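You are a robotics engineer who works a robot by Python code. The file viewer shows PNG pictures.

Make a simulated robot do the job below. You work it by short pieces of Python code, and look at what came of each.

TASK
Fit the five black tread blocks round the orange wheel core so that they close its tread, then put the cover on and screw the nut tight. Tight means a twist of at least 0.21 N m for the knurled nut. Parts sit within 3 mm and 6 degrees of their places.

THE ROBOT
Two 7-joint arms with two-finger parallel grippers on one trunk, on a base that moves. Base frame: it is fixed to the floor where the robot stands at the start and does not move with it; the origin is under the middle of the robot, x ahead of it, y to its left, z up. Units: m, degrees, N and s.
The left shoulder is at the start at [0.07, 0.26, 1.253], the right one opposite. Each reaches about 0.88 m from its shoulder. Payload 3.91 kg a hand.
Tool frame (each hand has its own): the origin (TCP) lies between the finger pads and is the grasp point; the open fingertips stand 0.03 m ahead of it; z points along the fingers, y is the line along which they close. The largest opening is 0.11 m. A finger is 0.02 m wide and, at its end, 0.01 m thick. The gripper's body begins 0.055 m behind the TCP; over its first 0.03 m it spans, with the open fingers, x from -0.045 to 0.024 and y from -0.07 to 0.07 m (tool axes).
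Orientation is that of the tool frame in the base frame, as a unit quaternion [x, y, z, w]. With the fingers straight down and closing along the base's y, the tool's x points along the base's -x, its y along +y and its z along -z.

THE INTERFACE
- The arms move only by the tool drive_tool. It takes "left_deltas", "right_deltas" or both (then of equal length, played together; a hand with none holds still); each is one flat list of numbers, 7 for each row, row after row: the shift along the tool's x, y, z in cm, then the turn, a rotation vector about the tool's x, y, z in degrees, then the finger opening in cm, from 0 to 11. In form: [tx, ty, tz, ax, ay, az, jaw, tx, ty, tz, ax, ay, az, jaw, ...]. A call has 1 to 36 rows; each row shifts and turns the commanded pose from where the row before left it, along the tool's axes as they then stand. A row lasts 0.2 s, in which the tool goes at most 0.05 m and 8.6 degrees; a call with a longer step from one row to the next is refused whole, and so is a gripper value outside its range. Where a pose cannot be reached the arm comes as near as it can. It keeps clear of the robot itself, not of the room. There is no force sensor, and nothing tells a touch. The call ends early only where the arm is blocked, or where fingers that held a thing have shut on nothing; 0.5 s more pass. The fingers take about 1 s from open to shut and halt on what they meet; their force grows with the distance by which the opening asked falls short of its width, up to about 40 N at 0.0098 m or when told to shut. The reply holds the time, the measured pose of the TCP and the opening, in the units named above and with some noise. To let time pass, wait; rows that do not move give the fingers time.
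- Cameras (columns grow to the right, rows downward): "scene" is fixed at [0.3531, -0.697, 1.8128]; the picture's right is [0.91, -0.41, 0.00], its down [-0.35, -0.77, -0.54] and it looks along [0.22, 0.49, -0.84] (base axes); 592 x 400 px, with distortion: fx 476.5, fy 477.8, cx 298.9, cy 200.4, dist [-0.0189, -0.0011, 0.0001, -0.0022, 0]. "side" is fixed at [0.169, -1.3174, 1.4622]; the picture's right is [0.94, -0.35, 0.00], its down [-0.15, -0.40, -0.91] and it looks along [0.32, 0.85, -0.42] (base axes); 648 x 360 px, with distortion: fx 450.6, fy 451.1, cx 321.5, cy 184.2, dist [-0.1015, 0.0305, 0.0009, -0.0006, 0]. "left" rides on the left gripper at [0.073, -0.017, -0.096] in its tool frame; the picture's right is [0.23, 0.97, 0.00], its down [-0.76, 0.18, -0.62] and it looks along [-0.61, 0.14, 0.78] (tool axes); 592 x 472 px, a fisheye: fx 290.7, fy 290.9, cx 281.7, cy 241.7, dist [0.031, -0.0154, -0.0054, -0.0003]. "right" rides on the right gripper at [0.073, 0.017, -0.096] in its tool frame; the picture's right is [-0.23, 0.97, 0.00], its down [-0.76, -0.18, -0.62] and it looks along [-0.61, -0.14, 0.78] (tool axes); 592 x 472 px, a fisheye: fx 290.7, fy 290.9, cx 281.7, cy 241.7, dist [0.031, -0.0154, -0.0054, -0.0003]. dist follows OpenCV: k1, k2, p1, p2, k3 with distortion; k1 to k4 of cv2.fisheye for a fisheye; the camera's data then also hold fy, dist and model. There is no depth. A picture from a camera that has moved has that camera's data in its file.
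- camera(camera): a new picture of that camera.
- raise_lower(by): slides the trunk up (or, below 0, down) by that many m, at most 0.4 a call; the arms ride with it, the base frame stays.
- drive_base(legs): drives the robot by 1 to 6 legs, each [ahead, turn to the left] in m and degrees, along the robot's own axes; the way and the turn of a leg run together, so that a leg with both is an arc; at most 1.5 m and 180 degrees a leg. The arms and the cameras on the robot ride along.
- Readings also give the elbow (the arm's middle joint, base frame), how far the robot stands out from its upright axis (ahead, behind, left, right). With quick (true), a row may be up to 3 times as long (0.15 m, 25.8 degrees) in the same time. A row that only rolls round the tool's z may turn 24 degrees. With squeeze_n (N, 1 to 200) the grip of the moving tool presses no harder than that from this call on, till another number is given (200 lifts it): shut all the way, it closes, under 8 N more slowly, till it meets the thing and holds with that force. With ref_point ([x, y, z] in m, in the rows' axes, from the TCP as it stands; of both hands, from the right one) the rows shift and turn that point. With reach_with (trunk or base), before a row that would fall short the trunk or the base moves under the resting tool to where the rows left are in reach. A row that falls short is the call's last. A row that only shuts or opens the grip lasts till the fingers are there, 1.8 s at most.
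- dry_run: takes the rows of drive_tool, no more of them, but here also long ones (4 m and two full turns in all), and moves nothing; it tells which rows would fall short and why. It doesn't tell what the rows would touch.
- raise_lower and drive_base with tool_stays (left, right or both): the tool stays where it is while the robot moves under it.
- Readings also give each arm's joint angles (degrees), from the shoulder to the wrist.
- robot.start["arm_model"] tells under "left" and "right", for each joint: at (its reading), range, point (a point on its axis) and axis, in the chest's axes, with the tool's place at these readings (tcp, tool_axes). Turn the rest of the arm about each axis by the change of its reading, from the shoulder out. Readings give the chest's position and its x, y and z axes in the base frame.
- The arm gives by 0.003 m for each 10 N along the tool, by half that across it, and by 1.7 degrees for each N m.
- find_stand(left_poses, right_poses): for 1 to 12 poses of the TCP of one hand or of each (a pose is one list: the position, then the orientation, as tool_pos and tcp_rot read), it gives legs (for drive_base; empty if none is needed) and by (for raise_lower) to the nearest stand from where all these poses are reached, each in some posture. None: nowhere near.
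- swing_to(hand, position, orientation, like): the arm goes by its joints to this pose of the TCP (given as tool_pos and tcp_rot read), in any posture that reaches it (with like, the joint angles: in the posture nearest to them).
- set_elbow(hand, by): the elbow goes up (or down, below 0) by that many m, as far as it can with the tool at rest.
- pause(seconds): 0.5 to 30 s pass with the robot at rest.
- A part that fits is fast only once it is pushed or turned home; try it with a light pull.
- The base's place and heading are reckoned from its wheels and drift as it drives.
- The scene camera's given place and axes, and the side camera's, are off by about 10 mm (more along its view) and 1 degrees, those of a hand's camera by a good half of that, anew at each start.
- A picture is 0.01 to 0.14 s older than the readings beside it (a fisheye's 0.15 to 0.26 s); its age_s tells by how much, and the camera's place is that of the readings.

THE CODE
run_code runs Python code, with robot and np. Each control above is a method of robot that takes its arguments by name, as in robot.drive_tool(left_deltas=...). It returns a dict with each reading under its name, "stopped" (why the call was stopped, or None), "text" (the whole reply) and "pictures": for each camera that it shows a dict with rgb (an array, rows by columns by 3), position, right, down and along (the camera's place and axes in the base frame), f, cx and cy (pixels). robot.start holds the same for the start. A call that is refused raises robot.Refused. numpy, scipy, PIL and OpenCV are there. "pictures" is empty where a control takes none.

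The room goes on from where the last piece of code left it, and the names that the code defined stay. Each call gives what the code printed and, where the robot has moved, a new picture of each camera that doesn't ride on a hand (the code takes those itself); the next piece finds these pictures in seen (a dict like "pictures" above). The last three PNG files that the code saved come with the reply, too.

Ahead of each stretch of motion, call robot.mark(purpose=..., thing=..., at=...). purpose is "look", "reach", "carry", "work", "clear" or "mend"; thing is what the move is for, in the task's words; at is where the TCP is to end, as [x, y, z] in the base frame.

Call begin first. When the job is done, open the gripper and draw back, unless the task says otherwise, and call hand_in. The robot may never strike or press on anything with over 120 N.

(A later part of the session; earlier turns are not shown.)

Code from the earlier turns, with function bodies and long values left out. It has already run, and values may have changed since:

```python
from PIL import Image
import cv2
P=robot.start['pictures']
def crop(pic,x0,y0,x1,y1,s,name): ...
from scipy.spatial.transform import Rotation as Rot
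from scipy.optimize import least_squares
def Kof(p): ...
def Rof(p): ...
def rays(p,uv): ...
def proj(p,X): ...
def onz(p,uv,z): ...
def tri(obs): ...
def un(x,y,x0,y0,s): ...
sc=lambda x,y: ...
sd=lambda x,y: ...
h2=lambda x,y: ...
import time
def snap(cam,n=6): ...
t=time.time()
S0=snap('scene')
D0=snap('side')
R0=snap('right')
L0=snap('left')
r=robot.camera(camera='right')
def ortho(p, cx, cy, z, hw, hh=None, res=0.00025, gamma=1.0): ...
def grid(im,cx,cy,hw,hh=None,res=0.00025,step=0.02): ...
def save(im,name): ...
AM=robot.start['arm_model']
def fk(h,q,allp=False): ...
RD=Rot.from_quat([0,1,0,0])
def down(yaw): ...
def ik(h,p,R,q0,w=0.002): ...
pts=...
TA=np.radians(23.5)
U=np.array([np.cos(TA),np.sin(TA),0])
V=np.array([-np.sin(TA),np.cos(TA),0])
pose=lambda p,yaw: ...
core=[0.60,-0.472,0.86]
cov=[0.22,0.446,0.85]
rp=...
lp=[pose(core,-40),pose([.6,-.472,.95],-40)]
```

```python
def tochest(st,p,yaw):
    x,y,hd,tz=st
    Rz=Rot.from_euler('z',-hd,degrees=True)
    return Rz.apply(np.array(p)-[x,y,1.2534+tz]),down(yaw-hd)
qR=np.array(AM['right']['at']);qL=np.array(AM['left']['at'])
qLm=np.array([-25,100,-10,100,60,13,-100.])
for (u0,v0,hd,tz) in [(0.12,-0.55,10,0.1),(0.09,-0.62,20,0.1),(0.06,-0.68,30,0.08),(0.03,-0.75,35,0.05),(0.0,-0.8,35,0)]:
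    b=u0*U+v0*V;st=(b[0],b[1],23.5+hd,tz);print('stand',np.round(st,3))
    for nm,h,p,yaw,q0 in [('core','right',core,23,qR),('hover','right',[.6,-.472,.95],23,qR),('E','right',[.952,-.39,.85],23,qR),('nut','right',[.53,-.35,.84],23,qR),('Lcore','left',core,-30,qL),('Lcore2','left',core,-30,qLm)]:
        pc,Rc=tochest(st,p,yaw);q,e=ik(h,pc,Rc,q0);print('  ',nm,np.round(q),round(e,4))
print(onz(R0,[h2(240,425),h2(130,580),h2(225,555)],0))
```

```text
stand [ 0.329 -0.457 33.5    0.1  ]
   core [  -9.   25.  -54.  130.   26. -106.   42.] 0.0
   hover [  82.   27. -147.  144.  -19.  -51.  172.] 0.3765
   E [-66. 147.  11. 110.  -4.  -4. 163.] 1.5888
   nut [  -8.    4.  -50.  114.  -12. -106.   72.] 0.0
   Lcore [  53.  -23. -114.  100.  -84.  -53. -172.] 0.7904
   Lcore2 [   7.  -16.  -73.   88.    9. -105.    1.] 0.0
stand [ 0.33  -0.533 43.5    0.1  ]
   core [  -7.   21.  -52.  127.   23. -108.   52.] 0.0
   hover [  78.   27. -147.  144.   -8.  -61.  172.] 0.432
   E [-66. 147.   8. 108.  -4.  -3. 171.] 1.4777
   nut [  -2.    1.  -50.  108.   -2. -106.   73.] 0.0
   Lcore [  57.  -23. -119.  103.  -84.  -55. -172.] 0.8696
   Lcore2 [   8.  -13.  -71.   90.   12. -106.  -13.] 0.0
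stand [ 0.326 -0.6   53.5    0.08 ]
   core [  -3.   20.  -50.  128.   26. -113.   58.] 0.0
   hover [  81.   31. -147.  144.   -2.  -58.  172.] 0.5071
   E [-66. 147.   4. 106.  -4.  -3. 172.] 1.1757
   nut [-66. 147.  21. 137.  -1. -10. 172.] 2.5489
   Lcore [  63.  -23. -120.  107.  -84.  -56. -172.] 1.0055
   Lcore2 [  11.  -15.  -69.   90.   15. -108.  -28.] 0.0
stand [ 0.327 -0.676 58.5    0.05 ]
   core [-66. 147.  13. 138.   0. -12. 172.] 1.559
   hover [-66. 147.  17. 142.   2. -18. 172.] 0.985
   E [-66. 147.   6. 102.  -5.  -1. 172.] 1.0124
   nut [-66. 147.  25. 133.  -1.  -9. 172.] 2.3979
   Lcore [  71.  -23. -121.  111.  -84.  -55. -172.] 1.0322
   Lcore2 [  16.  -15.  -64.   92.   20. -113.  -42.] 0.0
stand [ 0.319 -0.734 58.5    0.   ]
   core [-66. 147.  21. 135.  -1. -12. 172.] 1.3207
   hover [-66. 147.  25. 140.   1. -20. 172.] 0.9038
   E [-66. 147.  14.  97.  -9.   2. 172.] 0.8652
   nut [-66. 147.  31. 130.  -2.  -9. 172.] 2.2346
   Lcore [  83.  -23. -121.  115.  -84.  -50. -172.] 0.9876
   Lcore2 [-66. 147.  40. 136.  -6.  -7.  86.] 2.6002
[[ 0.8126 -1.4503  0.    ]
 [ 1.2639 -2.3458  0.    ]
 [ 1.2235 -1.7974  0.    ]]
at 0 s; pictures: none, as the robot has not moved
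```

```python
def rodr(a,t):
    K=np.array([[0,-a[2],a[1]],[a[2],0,-a[0]],[-a[1],a[0],0]]);return np.eye(3)+np.sin(t)*K+(1-np.cos(t))*K@K
MM={h:dict(ax=np.array(AM[h]['axis'])/np.linalg.norm(AM[h]['axis'],axis=1)[:,None],pt=np.array(AM[h]['point']),at=np.array(AM[h]['at']),tcp=np.array(AM[h]['tcp']),Rt=Rot.from_matrix(np.array(AM[h]['tool_axes']).T).as_matrix(),rg=np.array(AM[h]['range'])) for h in AM}
def fk(h,q,allp=False):
    m=MM[h];R=np.eye(3);t=np.zeros(3);pts=[];axs=[]
    for i in range(7):
        a=m['ax'][i];p=m['pt'][i];pts.append(R@p+t);axs.append(R@a)
        Ri=rodr(a,np.radians(q[i]-m['at'][i]));t=R@(p-Ri@p)+t;R=R@Ri
    T=R@m['tcp']+t;Rt=R@m['Rt']
    return (T,Rt,np.array(pts),np.array(axs)) if allp else (T,Rt)
def ik(h,p,R,q0,n=40,null=0.0):
    rg=MM[h]['rg'];q=np.array(q0,float);Rm=R.as_matrix();mid=rg.mean(1);hf=(rg[:,1]-rg[:,0])/2
    for it in range(n):
        T,Rt,pts,ax=fk(h,q,True)
        e=np.r_[p-T,0.3*Rot.from_matrix(Rm@Rt.T).as_rotvec()]
        if np.linalg.norm(e)<1e-5 and not null:break
        J=np.r_[np.cross(ax,T-pts).T,0.3*ax.T]
        Ji=J.T@np.linalg.inv(J@J.T+1e-5*np.eye(6));d=np.degrees(Ji@e)
        if null and it<n-5: d+=(np.eye(7)-Ji@J)@(-null*((q-mid)/hf)**5)
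        q=np.clip(q+d*min(1,20/max(np.abs(d).max(),1e-9)),rg[:,0],rg[:,1])
    return q,np.linalg.norm(e)
rng=np.random.default_rng(0)
def sols(h,p,R,N=30):
    rg=MM[h]['rg'];out=[]
    for i in range(N):
        q,e=ik(h,p,R,rng.uniform(rg[:,0],rg[:,1]),60,10)
        if e<1e-3 and not any(np.abs(q-o).max()<15 for o in out): out.append(q)
    return out
mg=lambda h,q:np.minimum(q-MM[h]['rg'][:,0],MM[h]['rg'][:,1]-q)[:6].min()
for (u0,v0,hd,tz) in [(0.12,-0.55,10,0.1),(0.06,-0.68,30,0.08),(0.0,-0.8,35,0)]:
    b=u0*U+v0*V;st=(b[0],b[1],23.5+hd,tz);print('stand',np.round(st,3))
    for nm,h,p,yaw in [('core','right',core,23),('hover','right',[.6,-.472,.95],23),('E','right',[.952,-.39,.85],23),('nut','right',[.53,-.35,.84],23),('Lcore','left',core,-30)]:
        pc,Rc=tochest(st,p,yaw)
        for q in sols(h,pc,Rc): print('  ',nm,np.round(q),round(mg(h,q)),fk(h,q,True)[2][3].round(2))
for z in [0.85,1.0,1.12]:
    pc,Rc=tochest((0,0,0,.1),[.22,.446,z],23)
    for q in sols('left',pc,Rc): print('cover',z,np.round(q),round(mg('left',q)),fk('left',q,True)[2][3].round(2))
```

```text
stand [ 0.329 -0.457 33.5    0.1  ]
   core [  65.   12. -128.  130.  -72.  -46. -140.] 12 [ 0.4  -0.31 -0.18]
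   core [   8.   32.  -81.  130.   53. -106.   41.] 9 [ 0.12 -0.43 -0.33]
   core [ -21.   13.  -31.  130.   -0. -106.   44.] 9 [-0.04 -0.33 -0.36]
   E [  23.    1.    3.   77.    2. -100.    6.] 15 [ 0.25 -0.27 -0.34]
   E [ 61.  29. -83.  64. -72. -19. 131.] 12 [ 0.38 -0.42 -0.16]
   E [  67.  -23.   97.   66.   67.  -13. -121.] 0 [ 0.4  -0.14 -0.14]
   E [  25.   -0.   13.   75.  -32. -100.   31.] 15 [ 0.26 -0.27 -0.33]
   E [  25.    3.   -9.   73.   41. -100.  -23.] 15 [ 0.26 -0.28 -0.33]
   nut [   0.    9.  -65.  114.   15. -106.   62.] 9 [ 0.09 -0.29 -0.38]
   nut [  -9.    2.  -46.  114.  -19. -106.   74.] 9 [ 0.03 -0.25 -0.38]
   nut [  63.   -9. -124.  111.  -72.  -35. -138.] 12 [ 0.39 -0.18 -0.18]
   Lcore [  10.  -16.  -79.   87.   25. -105.   -8.] 7 [ 0.13  0.13 -0.35]
   Lcore [   4.  -17.  -64.   87.  -17. -105.   18.] 6 [ 0.11  0.12 -0.35]
stand [ 0.326 -0.6   53.5    0.08 ]
   core [  71.   12. -124.  127.  -70.  -38. -126.] 14 [ 0.42 -0.32 -0.14]
   core [ -15.    5.  -26.  128.   -6. -112.   62.] 3 [-0.   -0.28 -0.37]
   core [   5.   24.  -64.  128.   42. -113.   57.] 2 [ 0.12 -0.39 -0.35]
   hover [  87.    6. -125.  142.  -69.  -29. -108.] 2 [ 0.45 -0.27 -0.04]
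   E [ 62.  40. -83.  69. -72. -15. 146.] 12 [ 0.35 -0.48 -0.14]
   E [  23.    8.    3.   79.   27. -104.   -2.] 11 [ 0.24 -0.32 -0.33]
   E [  71.  -14.  101.   70.   69.  -12. -115.] 9 [ 0.42 -0.2  -0.13]
   E [  25.    3.   25.   78.  -34. -104.   39.] 11 [ 0.25 -0.29 -0.33]
   E [  63.  -14.   84.   67.   78.  -23. -108.] 6 [ 0.41 -0.19 -0.17]
   nut [  11.    4.  -62.  106.   34. -111.   60.] 4 [ 0.16 -0.26 -0.37]
   nut [   2.   -2.  -44.  107.    1. -109.   74.] 6 [ 0.11 -0.23 -0.38]
   nut [  71.   -3. -118.  102.  -67.  -25. -134.] 17 [ 0.42 -0.21 -0.14]
   nut [  -1.   -5.  -37.  106.  -15. -110.   81.] 5 [ 0.09 -0.21 -0.38]
   Lcore [  10.  -15.  -67.   90.    9. -108.  -24.] 7 [ 0.14  0.13 -0.35]
   Lcore [   7.  -17.  -60.   90.   -7. -108.  -15.] 6 [ 0.13  0.13 -0.35]
stand [ 0.319 -0.734 58.5    0.   ]
   core [  88.   11. -118.  120.  -66.  -16. -128.] 18 [ 0.45 -0.3  -0.03]
   hover [ 102.   11. -115.  129.  -65.   -5. -120.] 15 [ 0.44 -0.3   0.06]
   E [  83.   -9.  110.   55.   69.    6. -103.] 14 [ 0.44 -0.23 -0.06]
   E [ 76.  30. -90.  50. -77.  -5. 145.] 7 [ 0.4  -0.42 -0.08]
   E [  40.   10.   -8.   65.   42. -109.   -5.] 6 [ 0.34 -0.32 -0.27]
   E [  38.    6.   12.   69.   -9. -108.   32.] 7 [ 0.33 -0.3  -0.28]
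   nut [  86.   -7. -117.   89.  -64.   -4. -139.] 16 [ 0.44 -0.19 -0.04]
   Lcore [  84.  -19. -111.   88.  -71.   -5.  108.] 4 [ 0.42  0.11 -0.05]
cover 0.85 [   5.  -18.   74.  121.  -34. -108.  -20.] 5 [ 0.11  0.17 -0.37]
cover 0.85 [ -21.    5.   23.  121.   43. -108.  -38.] 7 [-0.04  0.31 -0.36]
cover 0.85 [ 26.  77. -79. 121. -46. -35. 141.] 23 [ 0.12  0.62 -0.1 ]
cover 0.85 [ -16.   -5.   37.  122.   20. -107.  -33.] 8 [-0.01  0.25 -0.37]
cover 0.85 [ -3.  73. -42. 120. -57. -36. 138.] 24 [ 0.09  0.62 -0.13]
cover 0.85 [ 69.   7. 133. 120.  64. -38. 167.] 14 [ 0.41  0.33 -0.15]
cover 1.0 [-42. 112. -10. 143. -39. -27. 160.] 1 [0.18 0.61 0.08]
cover 1.0 [ 96.  17. 124. 144.  62. -24. 140.] 0 [0.42 0.39 0.02]
at 0 s; pictures: none, as the robot has not moved
```

```python
from scipy.interpolate import PchipInterpolator
last={};LOG=[]
cmd={h:(np.array(robot.start[h+'_tool_pos']),Rot.from_quat(robot.start[h+'_tcp_rot'])) for h in ['left','right']}
jaw={'left':11.,'right':11.}
def yawof(R):
    m=(R*RD.inv()).as_matrix();return np.degrees(np.arctan2(m[1,0],m[0,0]))
def tilt(R): return np.degrees(R.as_matrix()[:2,2])
def rep(r,hs=('left','right')):
    last.update(r);LOG.append({k:v for k,v in r.items() if k!='pictures'})
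    print('t',r.get('time'),'stopped',r['stopped'])
    if r['stopped']:print(r['text'])
    for h in hs:
        R=Rot.from_quat(r[h+'_tcp_rot'])
        print(h,r[h+'_tool_pos'],'yaw %.2f'%yawof(R),'tilt',tilt(R).round(2),'w',r[h+'_width'],'q',r[h+'_joint angles'],'| cmd',cmd[h][0],'%.2f'%yawof(cmd[h][1]))
def sync(h): cmd[h]=(np.array(last[h+'_tool_pos']),Rot.from_quat(last[h+'_tcp_rot']))
def torows(h,poses):
    p,R=cmd[h];rows=[]
    for (p2,R2,j) in poses:
        rows+=list(R.inv().apply(p2-p)*100)+list((R.inv()*R2).as_rotvec(degrees=True))+[float(np.clip(j,0,11))];p,R=p2,R2
    return [float(x) for x in rows]
def plan(h,wps,v=0.04,w=8.0,yaw0=None):
    # wps: (x,y,z,yaw,jaw[,speed]) ; smooth path with eased ends
    p0,R0_=cmd[h];y0=yawof(R0_)
    ref=wps[0][3] if yaw0 is None else yaw0
    y0+=360*np.round((ref-y0)/360)
    res=(R0_*down(y0).inv()).as_rotvec()
    W=np.array([list(p0)+[y0,jaw[h]]]+[list(x[:5]) for x in wps],float)
    vs=np.array([x[5] if len(x)>5 else v for x in wps])
    d=np.maximum(np.maximum(np.linalg.norm(np.diff(W[:,:3],axis=0),axis=1)/vs,np.abs(np.diff(W[:,3]))/w),0.3)
    s=np.r_[0,np.cumsum(d)];f=PchipInterpolator(s,W)
    n=int(np.ceil(s[-1]))+1
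    while True:
        k=np.arange(n)+0.5;wt=np.minimum(1,np.minimum(k,n-k)/1.6);ss=np.cumsum(wt)/wt.sum()*s[-1]
        Q=f(np.r_[0,ss])
        if np.linalg.norm(np.diff(Q[:,:3],axis=0),axis=1).max()<0.049 and np.abs(np.diff(Q[:,3])).max()<8.5:break
        n+=1
    return [(q[:3],Rot.from_rotvec(res*(1-si/s[-1]))*down(q[3]),q[4]) for q,si in zip(Q[1:],ss)]
def dry(h,poses):
    print(len(poses),'rows;',robot.dry_run(**{h+'_deltas':torows(h,poses[:36])})['text'])
def run(h,poses,**kw):
    for i in range(0,len(poses),36):
        ps=poses[i:i+36]
        r=robot.drive_tool(**{h+'_deltas':torows(h,ps)},**kw)
        cmd[h]=(ps[-1][0].copy(),ps[-1][1]);jaw[h]=float(ps[-1][2]);rep(r,[h])
        if r['stopped']:break
    return r
robot.mark(purpose='reach',thing='cover',at=[0.22,0.446,0.85])
r=robot.raise_lower(by=0.09);rep(r);print(r['text']);sync('left');sync('right')
ps=plan('left',[(0.41,0.22,1.19,65,9),(0.32,0.49,1.15,140,7),(0.235,0.485,0.97,200,6.5)])
dry('left',ps)
```

```text
t 1.6 stopped None
left [0.317, -0.0167, 1.1903] yaw 0.00 tilt [-0.11  0.11] w 0.11 q [137.4, -8.3, -112.7, 125.9, -39.1, 22.3, -135.1] | cmd [ 0.3173 -0.0167  1.1013] 0.00
right [0.3785, -0.5002, 1.1336] yaw 0.00 tilt [-0.11  0.  ] w 0.1098 q [-25.8, 119.5, 10.8, 121.1, -61.2, 13.6, 134.2] | cmd [ 0.3797 -0.4997  1.045 ] 0.00
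time: 1.6
left_tool_pos: [0.317, -0.0167, 1.1903]
left_tcp_rot: [0.0, 1.0, 0.001, -0.001]
left_width: 0.11
left_joint angles: [137.4, -8.3, -112.7, 125.9, -39.1, 22.3, -135.1]
left_elbow: [0.3273, 0.1777, 1.6082]
right_tool_pos: [0.3785, -0.5002, 1.1336]
right_tcp_rot: [0.0, 1.0, 0.0, -0.001]
right_width: 0.1098
right_joint angles: [-25.8, 119.5, 10.8, 121.1, -61.2, 13.6, 134.2]
right_elbow: [0.1788, -0.5874, 1.5015]
trunk travel left (down, up): [-0.853, 0.087]
robot x, y, heading: [0.0057, -0.0043, 0.0]
stands out: [0.433, 0.284, 0.324, 0.671]
chest position: [0.0005, -0.0013, 1.3428]
chest axes: [[1.0, 0.0, -0.0008], [0.0, 1.0, 0.0006], [0.0008, -0.0006, 1.0]]
26 rows; left hand would fall short: row 17, 18, 19, 20 (row 17: joint 3, 5 at its end (1 is at the shoulder); short by 0.017 m and 6.0 degrees; another posture of the arm reaches the last pose; with reach_with the robot looks for a place from which the rows are in reach)
at 2 s; pictures: scene, side
```

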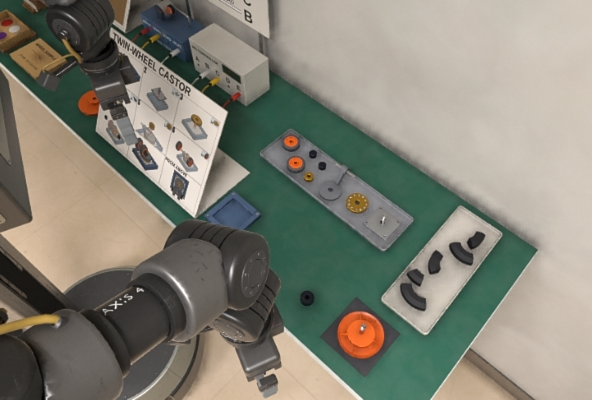

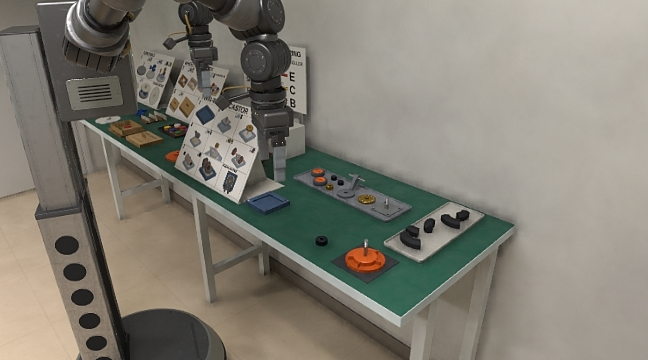

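```python
for h in cmd: cmd[h]=(cmd[h][0],down(0))
ST=[0,0,0,0.09]
def follow(h,poses,q,null=4,show=2):
    for i,(p,R,j) in enumerate(poses):
        Rz=Rot.from_euler('z',-ST[2],degrees=True)
        q,e=ik(h,Rz.apply(p-[ST[0],ST[1],1.2534+ST[3]]),Rz*R,q,15,null)
        if i%show==0 or i==len(poses)-1:print(i,p.round(3),np.round(q),round(e,4))
    return q
follow('left',ps,qL)
pc,Rc=tochest(ST,[0.235,0.485,0.97],200)
for q in sols('left',pc,Rc,40): print(np.round(q),round(mg('left',q)),fk('left',q,True)[2][3].round(2))
S1=snap('scene',3);L1=snap('left',3);R1=snap('right',3)
crop(S1,50,60,150,150,10,'a.png')
crop(L1,0,0,592,472,2,'b.png')
```

```text
0 [ 0.324 -0.007  1.19 ] [ 133.   -6. -110.  126.  -46.   22. -135.] 0.0
2 [0.36 0.05 1.19] [ 127.    5. -109.  128.  -55.   21. -129.] 0.0
4 [0.388 0.11  1.19 ] [ 125.   15. -110.  129.  -61.   20. -122.] 0.0
6 [0.405 0.169 1.19 ] [ 124.   25. -112.  130.  -65.   20. -115.] 0.0
8 [0.41  0.229 1.19 ] [ 125.   34. -114.  132.  -69.   19. -108.] 0.0
10 [0.401 0.3   1.187] [ 127.   46. -117.  134.  -73.   19. -102.] 0.0
12 [0.381 0.378 1.18 ] [ 131.   59. -121.  134.  -80.   18.  -99.] 0.0
14 [0.356 0.445 1.17 ] [ 139.   70. -130.  132.  -84.   16.  -96.] 0.01
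16 [0.33  0.485 1.157] [ 152.   77. -143.  132.  -84.   14.  -89.] 0.0364
18 [0.308 0.49  1.138] [ 153.   83. -142.  135.  -84.   12.  -73.] 0.0648
20 [0.286 0.49  1.098] [ 131.   89. -124.  138.  -84.    5.  -56.] 0.0712
22 [0.262 0.488 1.043] [ 104.   92. -112.  138.  -84.   -7.  -43.] 0.0041
24 [0.239 0.486 0.98 ] [  83.   92. -110.  135.  -70.  -19.  -33.] 0.0
25 [0.235 0.485 0.97 ] [  76.   92. -107.  134.  -67.  -20.  -32.] 0.0
[ 58.  92. -89. 134. -66. -20. -32.] 10 [ 0.09  0.64 -0.01]
[-29. 101. -15. 134. -50. -21. -32.] 10 [0.13 0.63 0.04]
[ 41.  92. -73. 134. -65. -21. -32.] 10 [ 0.09  0.64 -0.01]
[-42.  83.  18. 134. -75. -20. -32.] 9 [ 0.07  0.64 -0.04]
[ 93.  17. 123. 134.  62. -21. -35.] 10 [0.42 0.4  0.  ]
[-12.  94. -24. 134. -59. -21. -32.] 10 [0.1  0.64 0.01]
at 2 s; pictures: a.png, b.png
```

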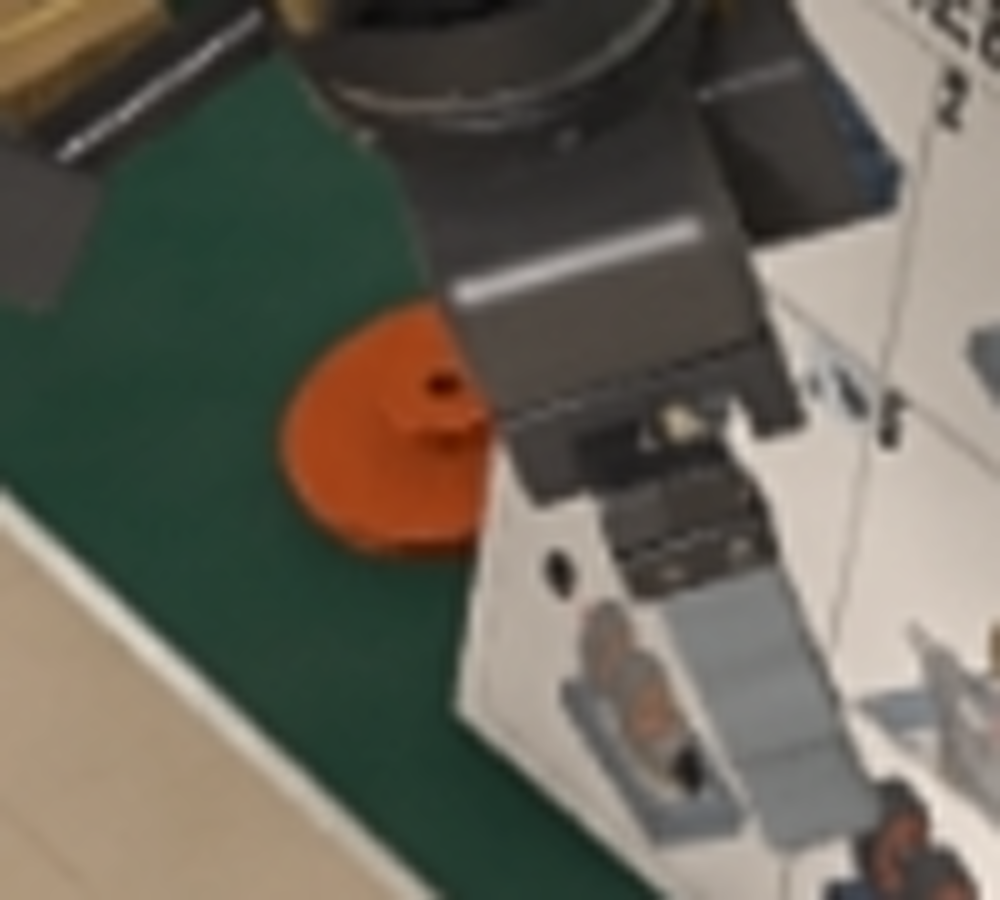

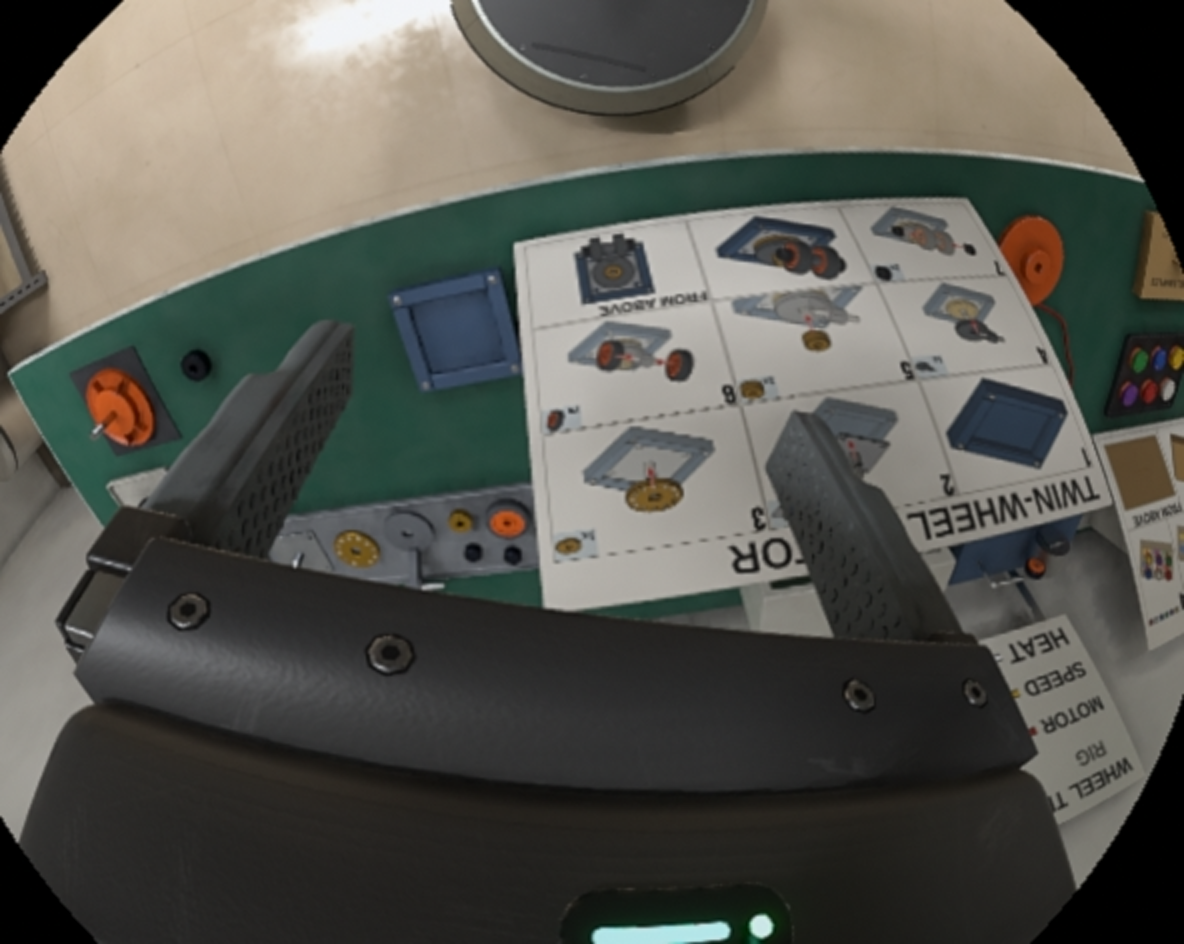

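```python
def plan(h,wps,v=0.04,w=8.0,yaw0=None):
    # wps: (x,y,z,yaw,jaw[,speed[,(lean towards x, lean towards y)]])
    p0,R0_=cmd[h];y0=yawof(R0_)
    ref=wps[0][3] if yaw0 is None else yaw0
    y0+=360*np.round((ref-y0)/360)
    res=(R0_*down(y0).inv()).as_rotvec(degrees=True)
    W=np.array([list(p0)+[y0,jaw[h]]+list(res)]+[list(x[:5])+([x[6][1],-x[6][0],0] if len(x)>6 else [0,0,0]) for x in wps],float)
    vs=np.array([x[5] if len(x)>5 and x[5] else v for x in wps])
    dW=np.diff(W,axis=0)
    d=np.maximum(np.maximum(np.linalg.norm(dW[:,:3],axis=1)/vs,np.linalg.norm(dW[:,[3,5,6,7]],axis=1)/w),0.3)
    s=np.r_[0,np.cumsum(d)];f=PchipInterpolator(s,W)
    n=int(np.ceil(s[-1]))+1
    while True:
        k=np.arange(n)+0.5;wt=np.minimum(1,np.minimum(k,n-k)/1.6);ss=np.cumsum(wt)/wt.sum()*s[-1]
        Q=f(np.r_[0,ss]);dQ=np.diff(Q,axis=0)
        if np.linalg.norm(dQ[:,:3],axis=1).max()<0.049 and np.linalg.norm(dQ[:,[3,5,6,7]],axis=1).max()<8.4:break
        n+=1
    return [(q[:3],Rot.from_rotvec(q[5:8],degrees=True)*down(q[3]),q[4]) for q in Q[1:]]
print(tri([(L0,un(464,497,490,90,8)),(L1,h2(1038,267)),(S1,un(442,384,50,60,10))]))
print(tri([(L1,h2(1110,527)),(S0,un(443,113,0,0,4))]),tri([(L1,h2(545,612)),(S0,un(911,452,0,0,4))]))
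ps=plan('left',[(0.43,0.20,1.18,65,9,0,(4,-8)),(0.35,0.47,1.15,140,7,0,(13,-7)),(0.235,0.485,0.97,200,6.5)])
follow('left',ps,qL);dry('left',ps)
```

```text
(array([0.2292, 0.4106, 0.8524]), [array([ 0.6, -0.9]), array([-1.3, -1.5]), array([ 0.7, -1.4])])
(array([0.3375, 0.3167, 1.1128]), [array([-2. , -0.3]), array([-1. , -0.9])]) (array([0.5082, 0.0134, 1.0622]), [array([-3.2, -5.5]), array([ 0.4, -3.6])])
0 [ 0.324 -0.009  1.19 ] [ 133.   -5. -110.  126.  -46.   21. -135.] 0.0
2 [0.366 0.041 1.189] [ 126.    6. -109.  128.  -54.   18. -130.] 0.0
4 [0.4   0.093 1.186] [ 122.   17. -109.  128.  -59.   16. -125.] 0.0
6 [0.422 0.146 1.183] [ 120.   27. -109.  129.  -63.   14. -118.] 0.0
8 [0.43 0.2  1.18] [ 120.   37. -110.  130.  -66.   13. -111.] 0.0
10 [0.424 0.264 1.176] [ 121.   47. -111.  133.  -69.   11. -103.] 0.0
12 [0.41  0.337 1.172] [ 123.   61. -112.  135.  -74.   10.  -99.] 0.0
14 [0.39  0.405 1.166] [ 124.   74. -111.  135.  -80.    9.  -96.] 0.0
16 [0.367 0.454 1.158] [ 123.   85. -108.  134.  -84.    8.  -92.] 0.0097
18 [0.344 0.472 1.146] [ 116.   90. -100.  135.  -84.    7.  -80.] 0.0247
20 [0.319 0.478 1.117] [103.  93. -92. 137. -84.   3. -66.] 0.0088
22 [0.289 0.482 1.069] [ 88.  95. -91. 138. -79.  -5. -53.] 0.0
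24 [0.257 0.485 1.01 ] [ 73.  94. -94. 136. -71. -15. -40.] 0.0
26 [0.235 0.485 0.97 ] [ 63.  92. -94. 134. -66. -20. -32.] 0.0
27 rows; left hand would fall short: row 19, 20, 21, 22, 23 (row 19: joint 3, 5 at its end (1 is at the shoulder); short by 0.015 m and 8.0 degrees; another posture of the arm reaches the last pose; with reach_with the robot looks for a place from which the rows are in reach)
at 2 s; pictures: scene, side
```

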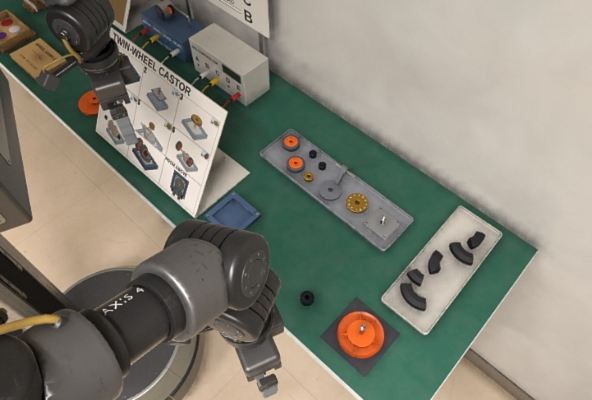

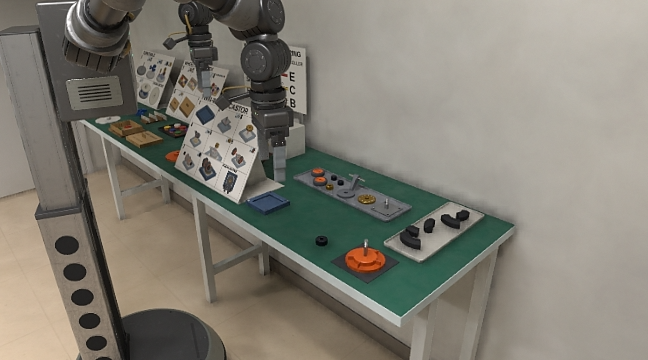

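```python
ps=plan('left',[(0.45,0.17,1.175,65,9,0,(8,-15)),(0.405,0.43,1.145,130,7,0,(25,-17)),(0.32,0.485,1.07,165,6.5,0,(15,-8)),(0.235,0.48,0.96,200,6.5)])
follow('left',ps,qL);dry('left',ps)
ps2=plan('left',[(0.45,0.17,1.175,65,9,0,(8,-15)),(0.405,0.43,1.145,130,7,0,(25,-17)),(0.32,0.485,1.07,165,6.5,0,(15,-8)),(0.235,0.48,0.96,200,6.5),(0.22,0.445,0.85,200,6.5)])
dry('left',ps2)
# clearance of hand points to the board (plane from u=.322,z=.81 to u=.462,z=1.085, v<0.235)
hp=np.array([[x,y,z] for (xs,ys,z) in [((-.01,.01),(-.05,.05),.03),((-.045,.024),(-.07,0,.07),-.055),((-.07,.04),(-.07,0,.07),-.12),((.06,.095),(-.04,0.0),-.075)] for x in xs for y in ys])
B=np.array([(0.322+0.14*a)*U+v*V+[0,0,0.81+0.275*a] for a in np.linspace(0,1,30) for v in np.linspace(-.2,.235,45)])
from scipy.spatial.distance import cdist
print([round(cdist(p+R.apply(hp),B).min(),3) for p,R,j in ps2])
```

```text
0 [ 0.325 -0.011  1.19 ] [ 133.   -6. -110.  126.  -46.   21. -135.] 0.0
2 [0.372 0.026 1.188] [ 125.    6. -108.  126.  -53.   16. -131.] 0.0
4 [0.412 0.069 1.184] [ 121.   16. -108.  126.  -57.   12. -126.] 0.0
6 [0.439 0.115 1.18 ] [ 117.   27. -107.  127.  -60.    9. -120.] 0.0
8 [0.45  0.165 1.175] [ 115.   36. -106.  128.  -62.    7. -113.] 0.0
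10 [0.447 0.224 1.171] [ 114.   47. -106.  132.  -64.    4. -105.] 0.0
12 [0.439 0.295 1.165] [ 113.   62. -105.  135.  -66.    0. -101.] 0.0
14 [0.426 0.364 1.158] [ 111.   76. -101.  135.  -67.   -1. -100.] 0.0
16 [0.411 0.418 1.149] [105.  87. -97. 133. -67.   0. -98.] 0.0
18 [0.387 0.452 1.131] [ 99.  93. -92. 131. -67.   1. -91.] 0.0
20 [0.347 0.478 1.096] [ 90.  97. -89. 132. -69.  -2. -80.] 0.0
22 [0.309 0.485 1.058] [ 79.  98. -88. 135. -68.  -7. -65.] 0.0
24 [0.274 0.484 1.015] [ 69.  96. -89. 135. -66. -14. -50.] 0.0
26 [0.24  0.481 0.968] [ 59.  91. -91. 134. -64. -21. -35.] 0.0
27 [0.235 0.48  0.96 ] [ 56.  90. -90. 133. -64. -22. -32.] 0.0
28 rows; every row is in reach
39 rows; every row is in reach
[np.float64(0.161), np.float64(0.144), np.float64(0.127), np.float64(0.111), np.float64(0.097), np.float64(0.084), np.float64(0.074), np.float64(0.065), np.float64(0.058), np.float64(0.053), np.float64(0.05), np.float64(0.047), np.float64(0.045), np.float64(0.043), np.float64(0.042), np.float64(0.042), np.float64(0.043), np.float64(0.044), np.float64(0.045), np.float64(0.047), np.float64(0.047), np.float64(0.046), np.float64(0.043), np.float64(0.035), np.float64(0.028), np.float64(0.029), np.float64(0.032), np.float64(0.038), np.float64(0.04), np.float64(0.041), np.float64(0.037), np.float64(0.037), np.float64(0.038), np.float64(0.04), np.float64(0.04), np.float64(0.035), np.float64(0.027), np.float64(0.018), np.float64(0.017)]
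at 2 s; pictures: scene, side
```

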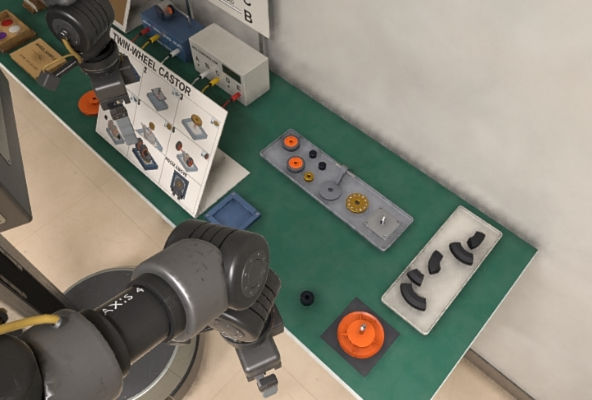

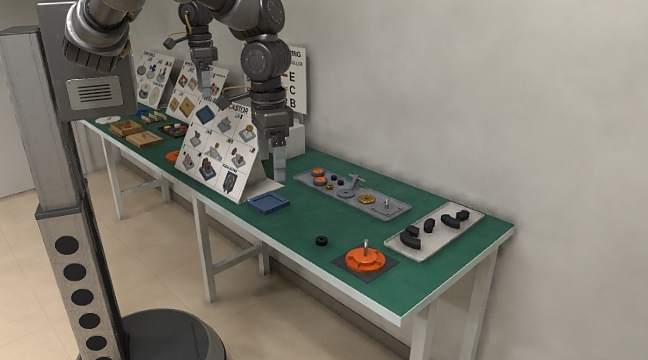

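```python
print(onz(S0,[un(503,132,0,0,4)],0.81)@np.c_[U,V])
ps=plan('left',[(0.45,0.17,1.19,65,9,0,(8,-15)),(0.405,0.45,1.16,130,7,0,(25,-17)),(0.32,0.51,1.07,165,6.5,0,(15,-8)),(0.235,0.49,0.965,200,6.5)])
t=robot.dry_run(left_deltas=torows('left',ps))['text'];print(t,min(cdist(p+R.apply(hp),B).min() for p,R,j in ps))
if 'every row' in t:
    r=run('left',ps);print(r['text'])
    L2=snap('left',4);crop(L2,0,0,592,472,2,'a.png')
```

```text
[[0.6224 0.4984]]
every row is in reach 0.04902080616752458
t 7.7 stopped None
left [0.2361, 0.4916, 0.9663] yaw -159.96 tilt [0.07 0.25] w 0.065 q [91.3, 92.4, -121.9, 132.6, -66.7, -20.4, -34.0] | cmd [0.235 0.49  0.965] -160.00
time: 7.7
left_tool_pos: [0.2361, 0.4916, 0.9663]
left_tcp_rot: [0.985, 0.174, 0.001, -0.002]
left_width: 0.065
left_joint angles: [91.3, 92.4, -121.9, 132.6, -66.7, -20.4, -34.0]
left_elbow: [0.0796, 0.6396, 1.3264]
right_tool_pos: [0.3789, -0.4985, 1.1347]
right_tcp_rot: [0.0, 1.0, 0.0, 0.0]
right_width: 0.1098
right_joint angles: [-25.7, 119.5, 10.8, 121.2, -61.2, 13.6, 134.2]
right_elbow: [0.1819, -0.5917, 1.5025]
left joints allow a turn about the tool's z of: [130.0, -200.0]
trunk travel left (down, up): [-0.853, 0.087]
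robot x, y, heading: [0.0057, -0.0043, 0.0]
stands out: [0.432, 0.284, 0.71, 0.67]
chest position: [0.0004, -0.0002, 1.3442]
chest axes: [[1.0, 0.0001, 0.0], [-0.0001, 1.0, 0.0], [0.0, 0.0, 1.0]]
at 8 s; pictures: scene, side, a.png
```

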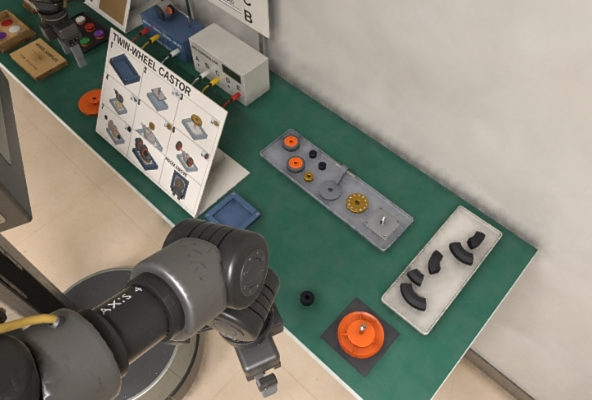

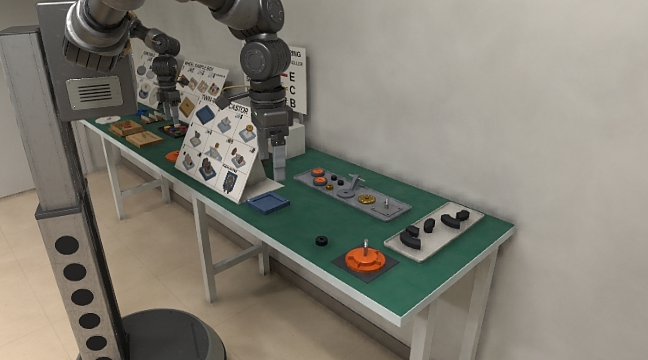

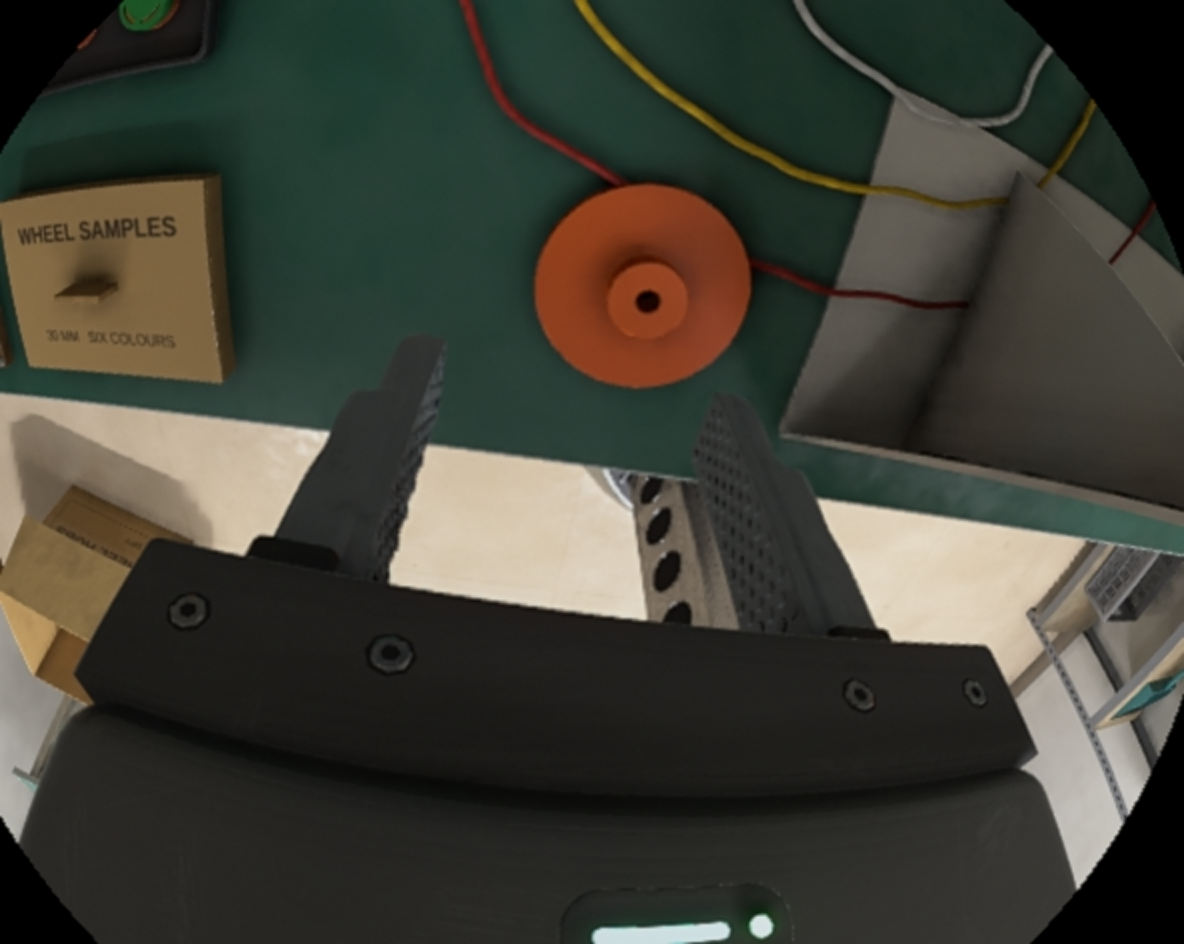

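```python
def cropg(pic,x0,y0,x1,y1,s,g=0.7):
    im=np.asarray(pic['rgb'],np.float32)[y0:y1,x0:x1]
    im=cv2.resize(im,None,fx=s,fy=s,interpolation=cv2.INTER_CUBIC)
    return (255*(np.clip(im,0,255)/255)**g).astype(np.uint8)
save(cropg(L2,160,70,440,300,5,.6),'a.png')
save(np.hstack([cropg(L1,110,150,200,260,7,.55),cropg(L1,365,195,455,305,7,.55)]),'b.png')
print(tri([(L0,un(464,497,490,90,8)),(L1,h2(1038,267)),(L2,h2(648,301))]))
print(tri([(L0,h2(1028,226)),(L1,h2(969,198)),(L2,h2(780,436))]))
print(L2['position'],cmd['left'][0]+cmd['left'][1].apply([.073,-.017,-.096]))
S2=snap('scene',3);D2=snap('side',3)
save(cropg(S2,0,0,280,230,5,.7),'c.png')
```

```text
(array([0.2338, 0.4525, 0.8168]), [array([-1.7,  1.2]), array([-0.9,  1.9]), array([-6.4,  7.3])])
(array([0.2113, 0.3397, 0.805 ]), [array([-1.7,  1.8]), array([-1.3,  2.3]), array([-6. ,  6.3])])
[0.2993 0.5323 1.0634] [0.2978 0.5309 1.061 ]
at 8 s; pictures: a.png, b.png, c.png
```

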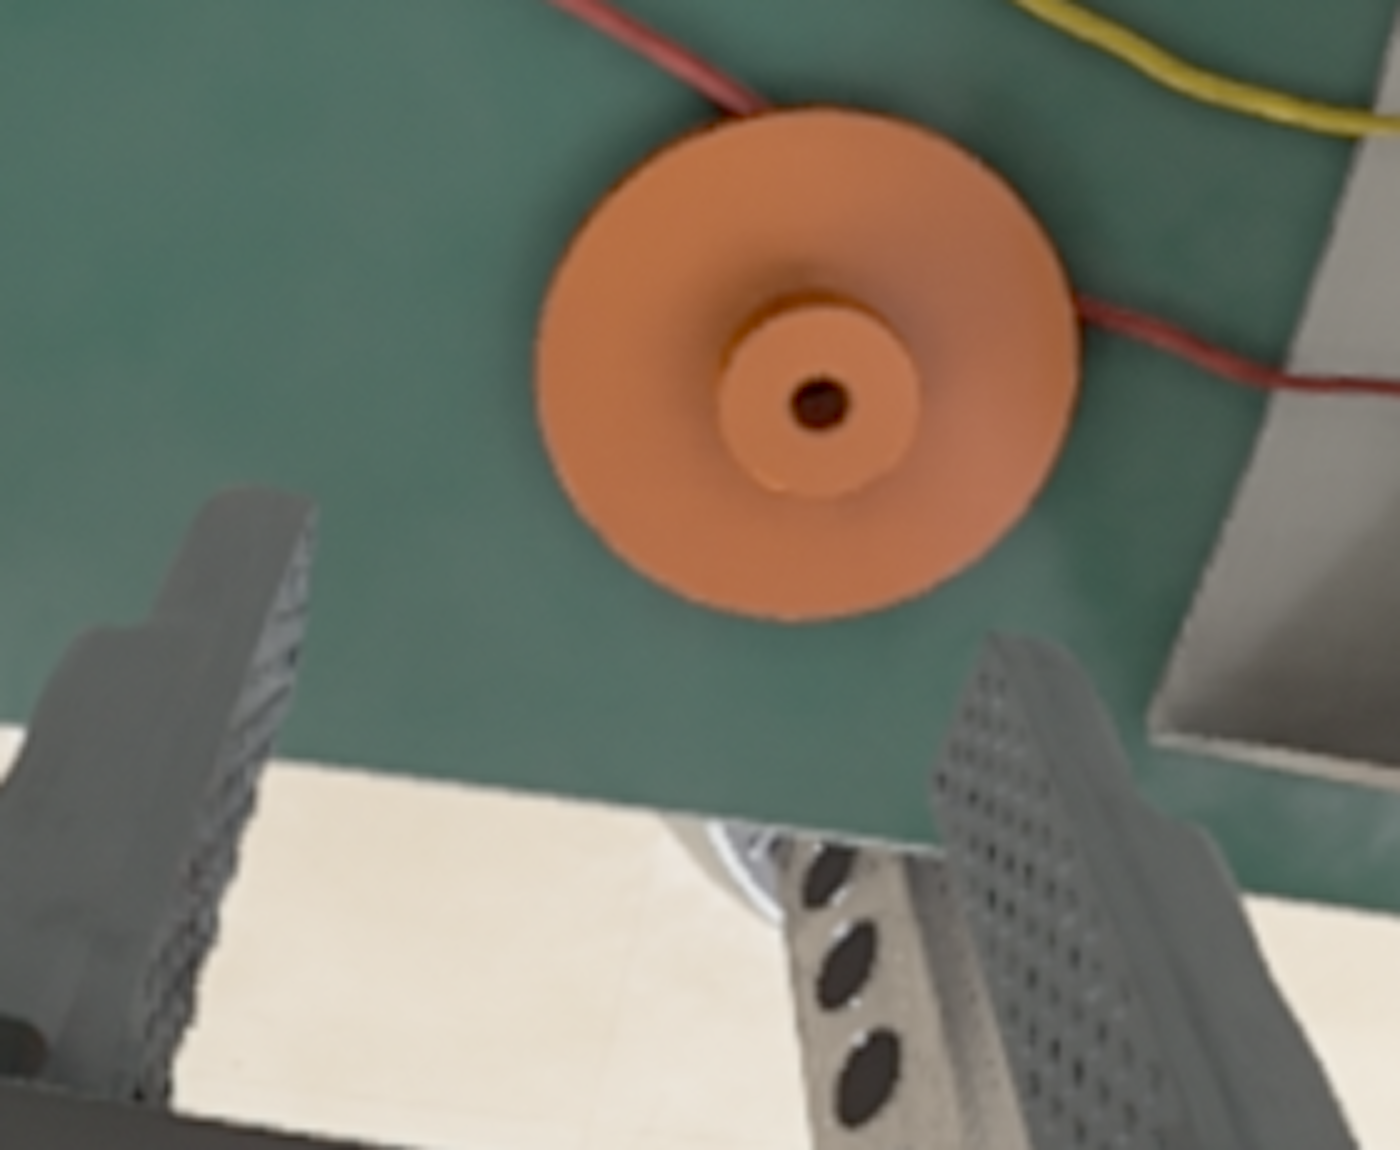

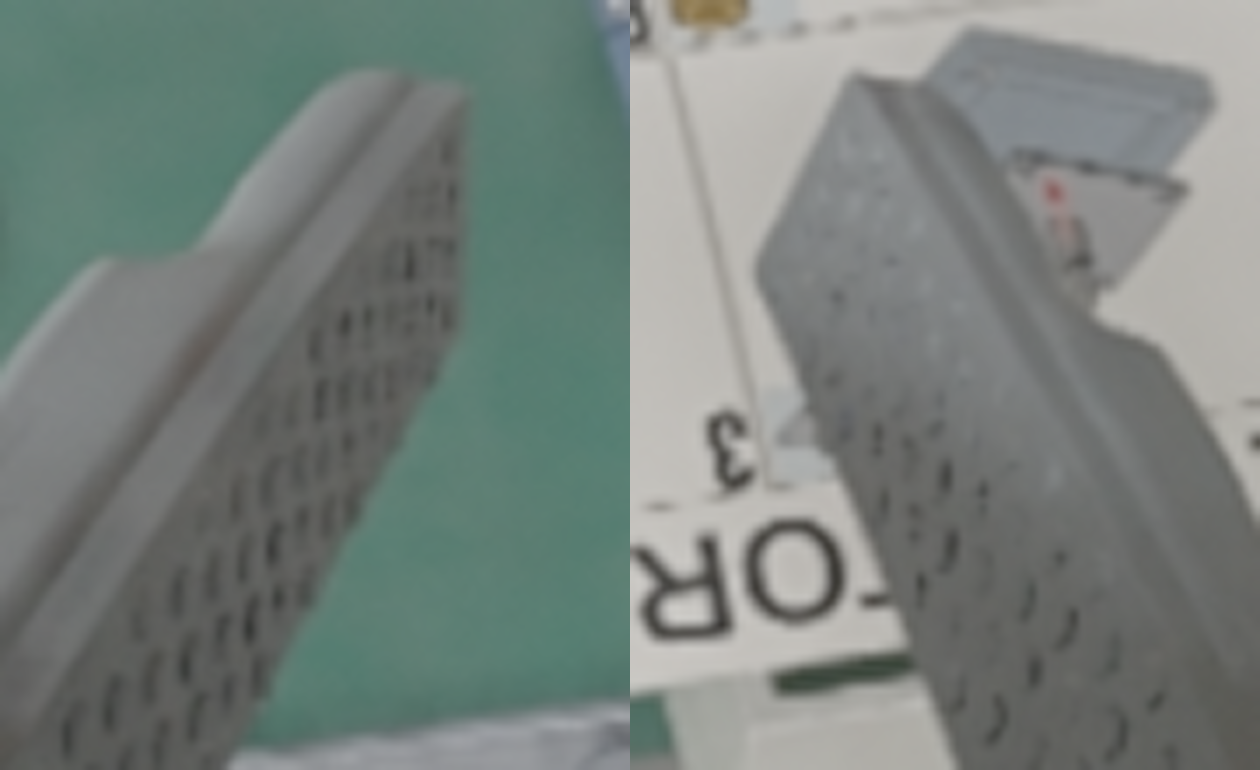

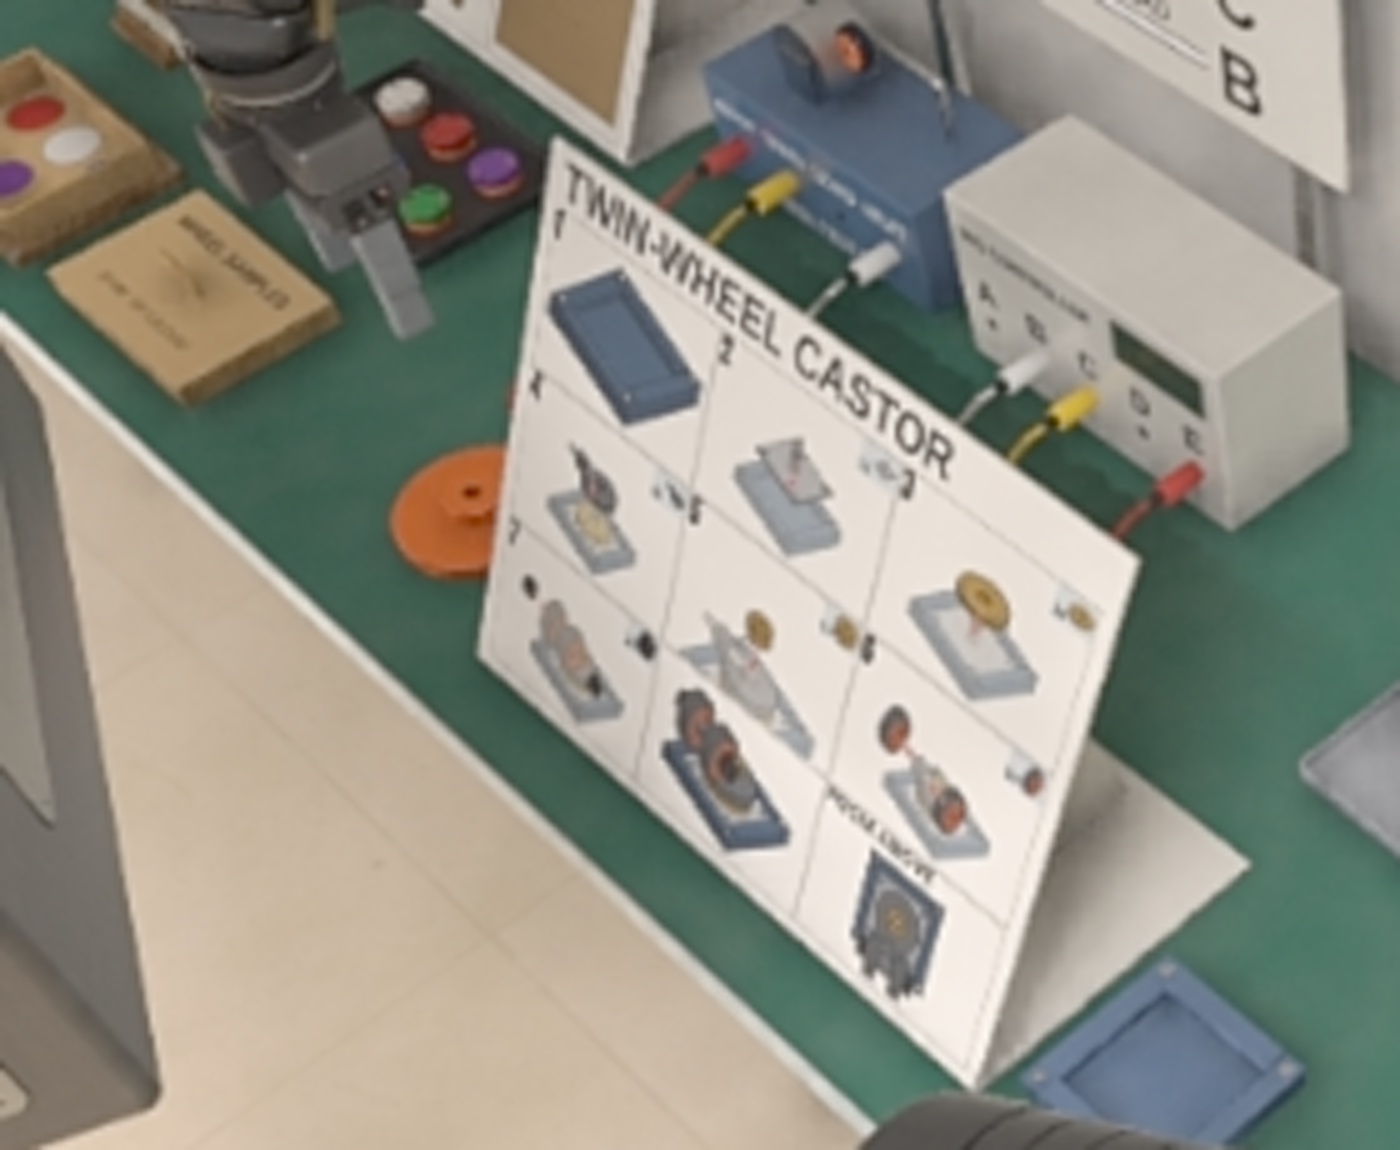

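```python
save(np.hstack([cropg(R1,120,195,210,305,7,.55),cropg(R1,365,150,455,260,7,.55)]),'a.png')
save(cropg(R1,200,80,592,320,4,.7),'b.png')
save(cropg(D2,150,70,420,290,5,.7),'c.png')
```

```text
at 8 s; pictures: a.png, b.png, c.png
```

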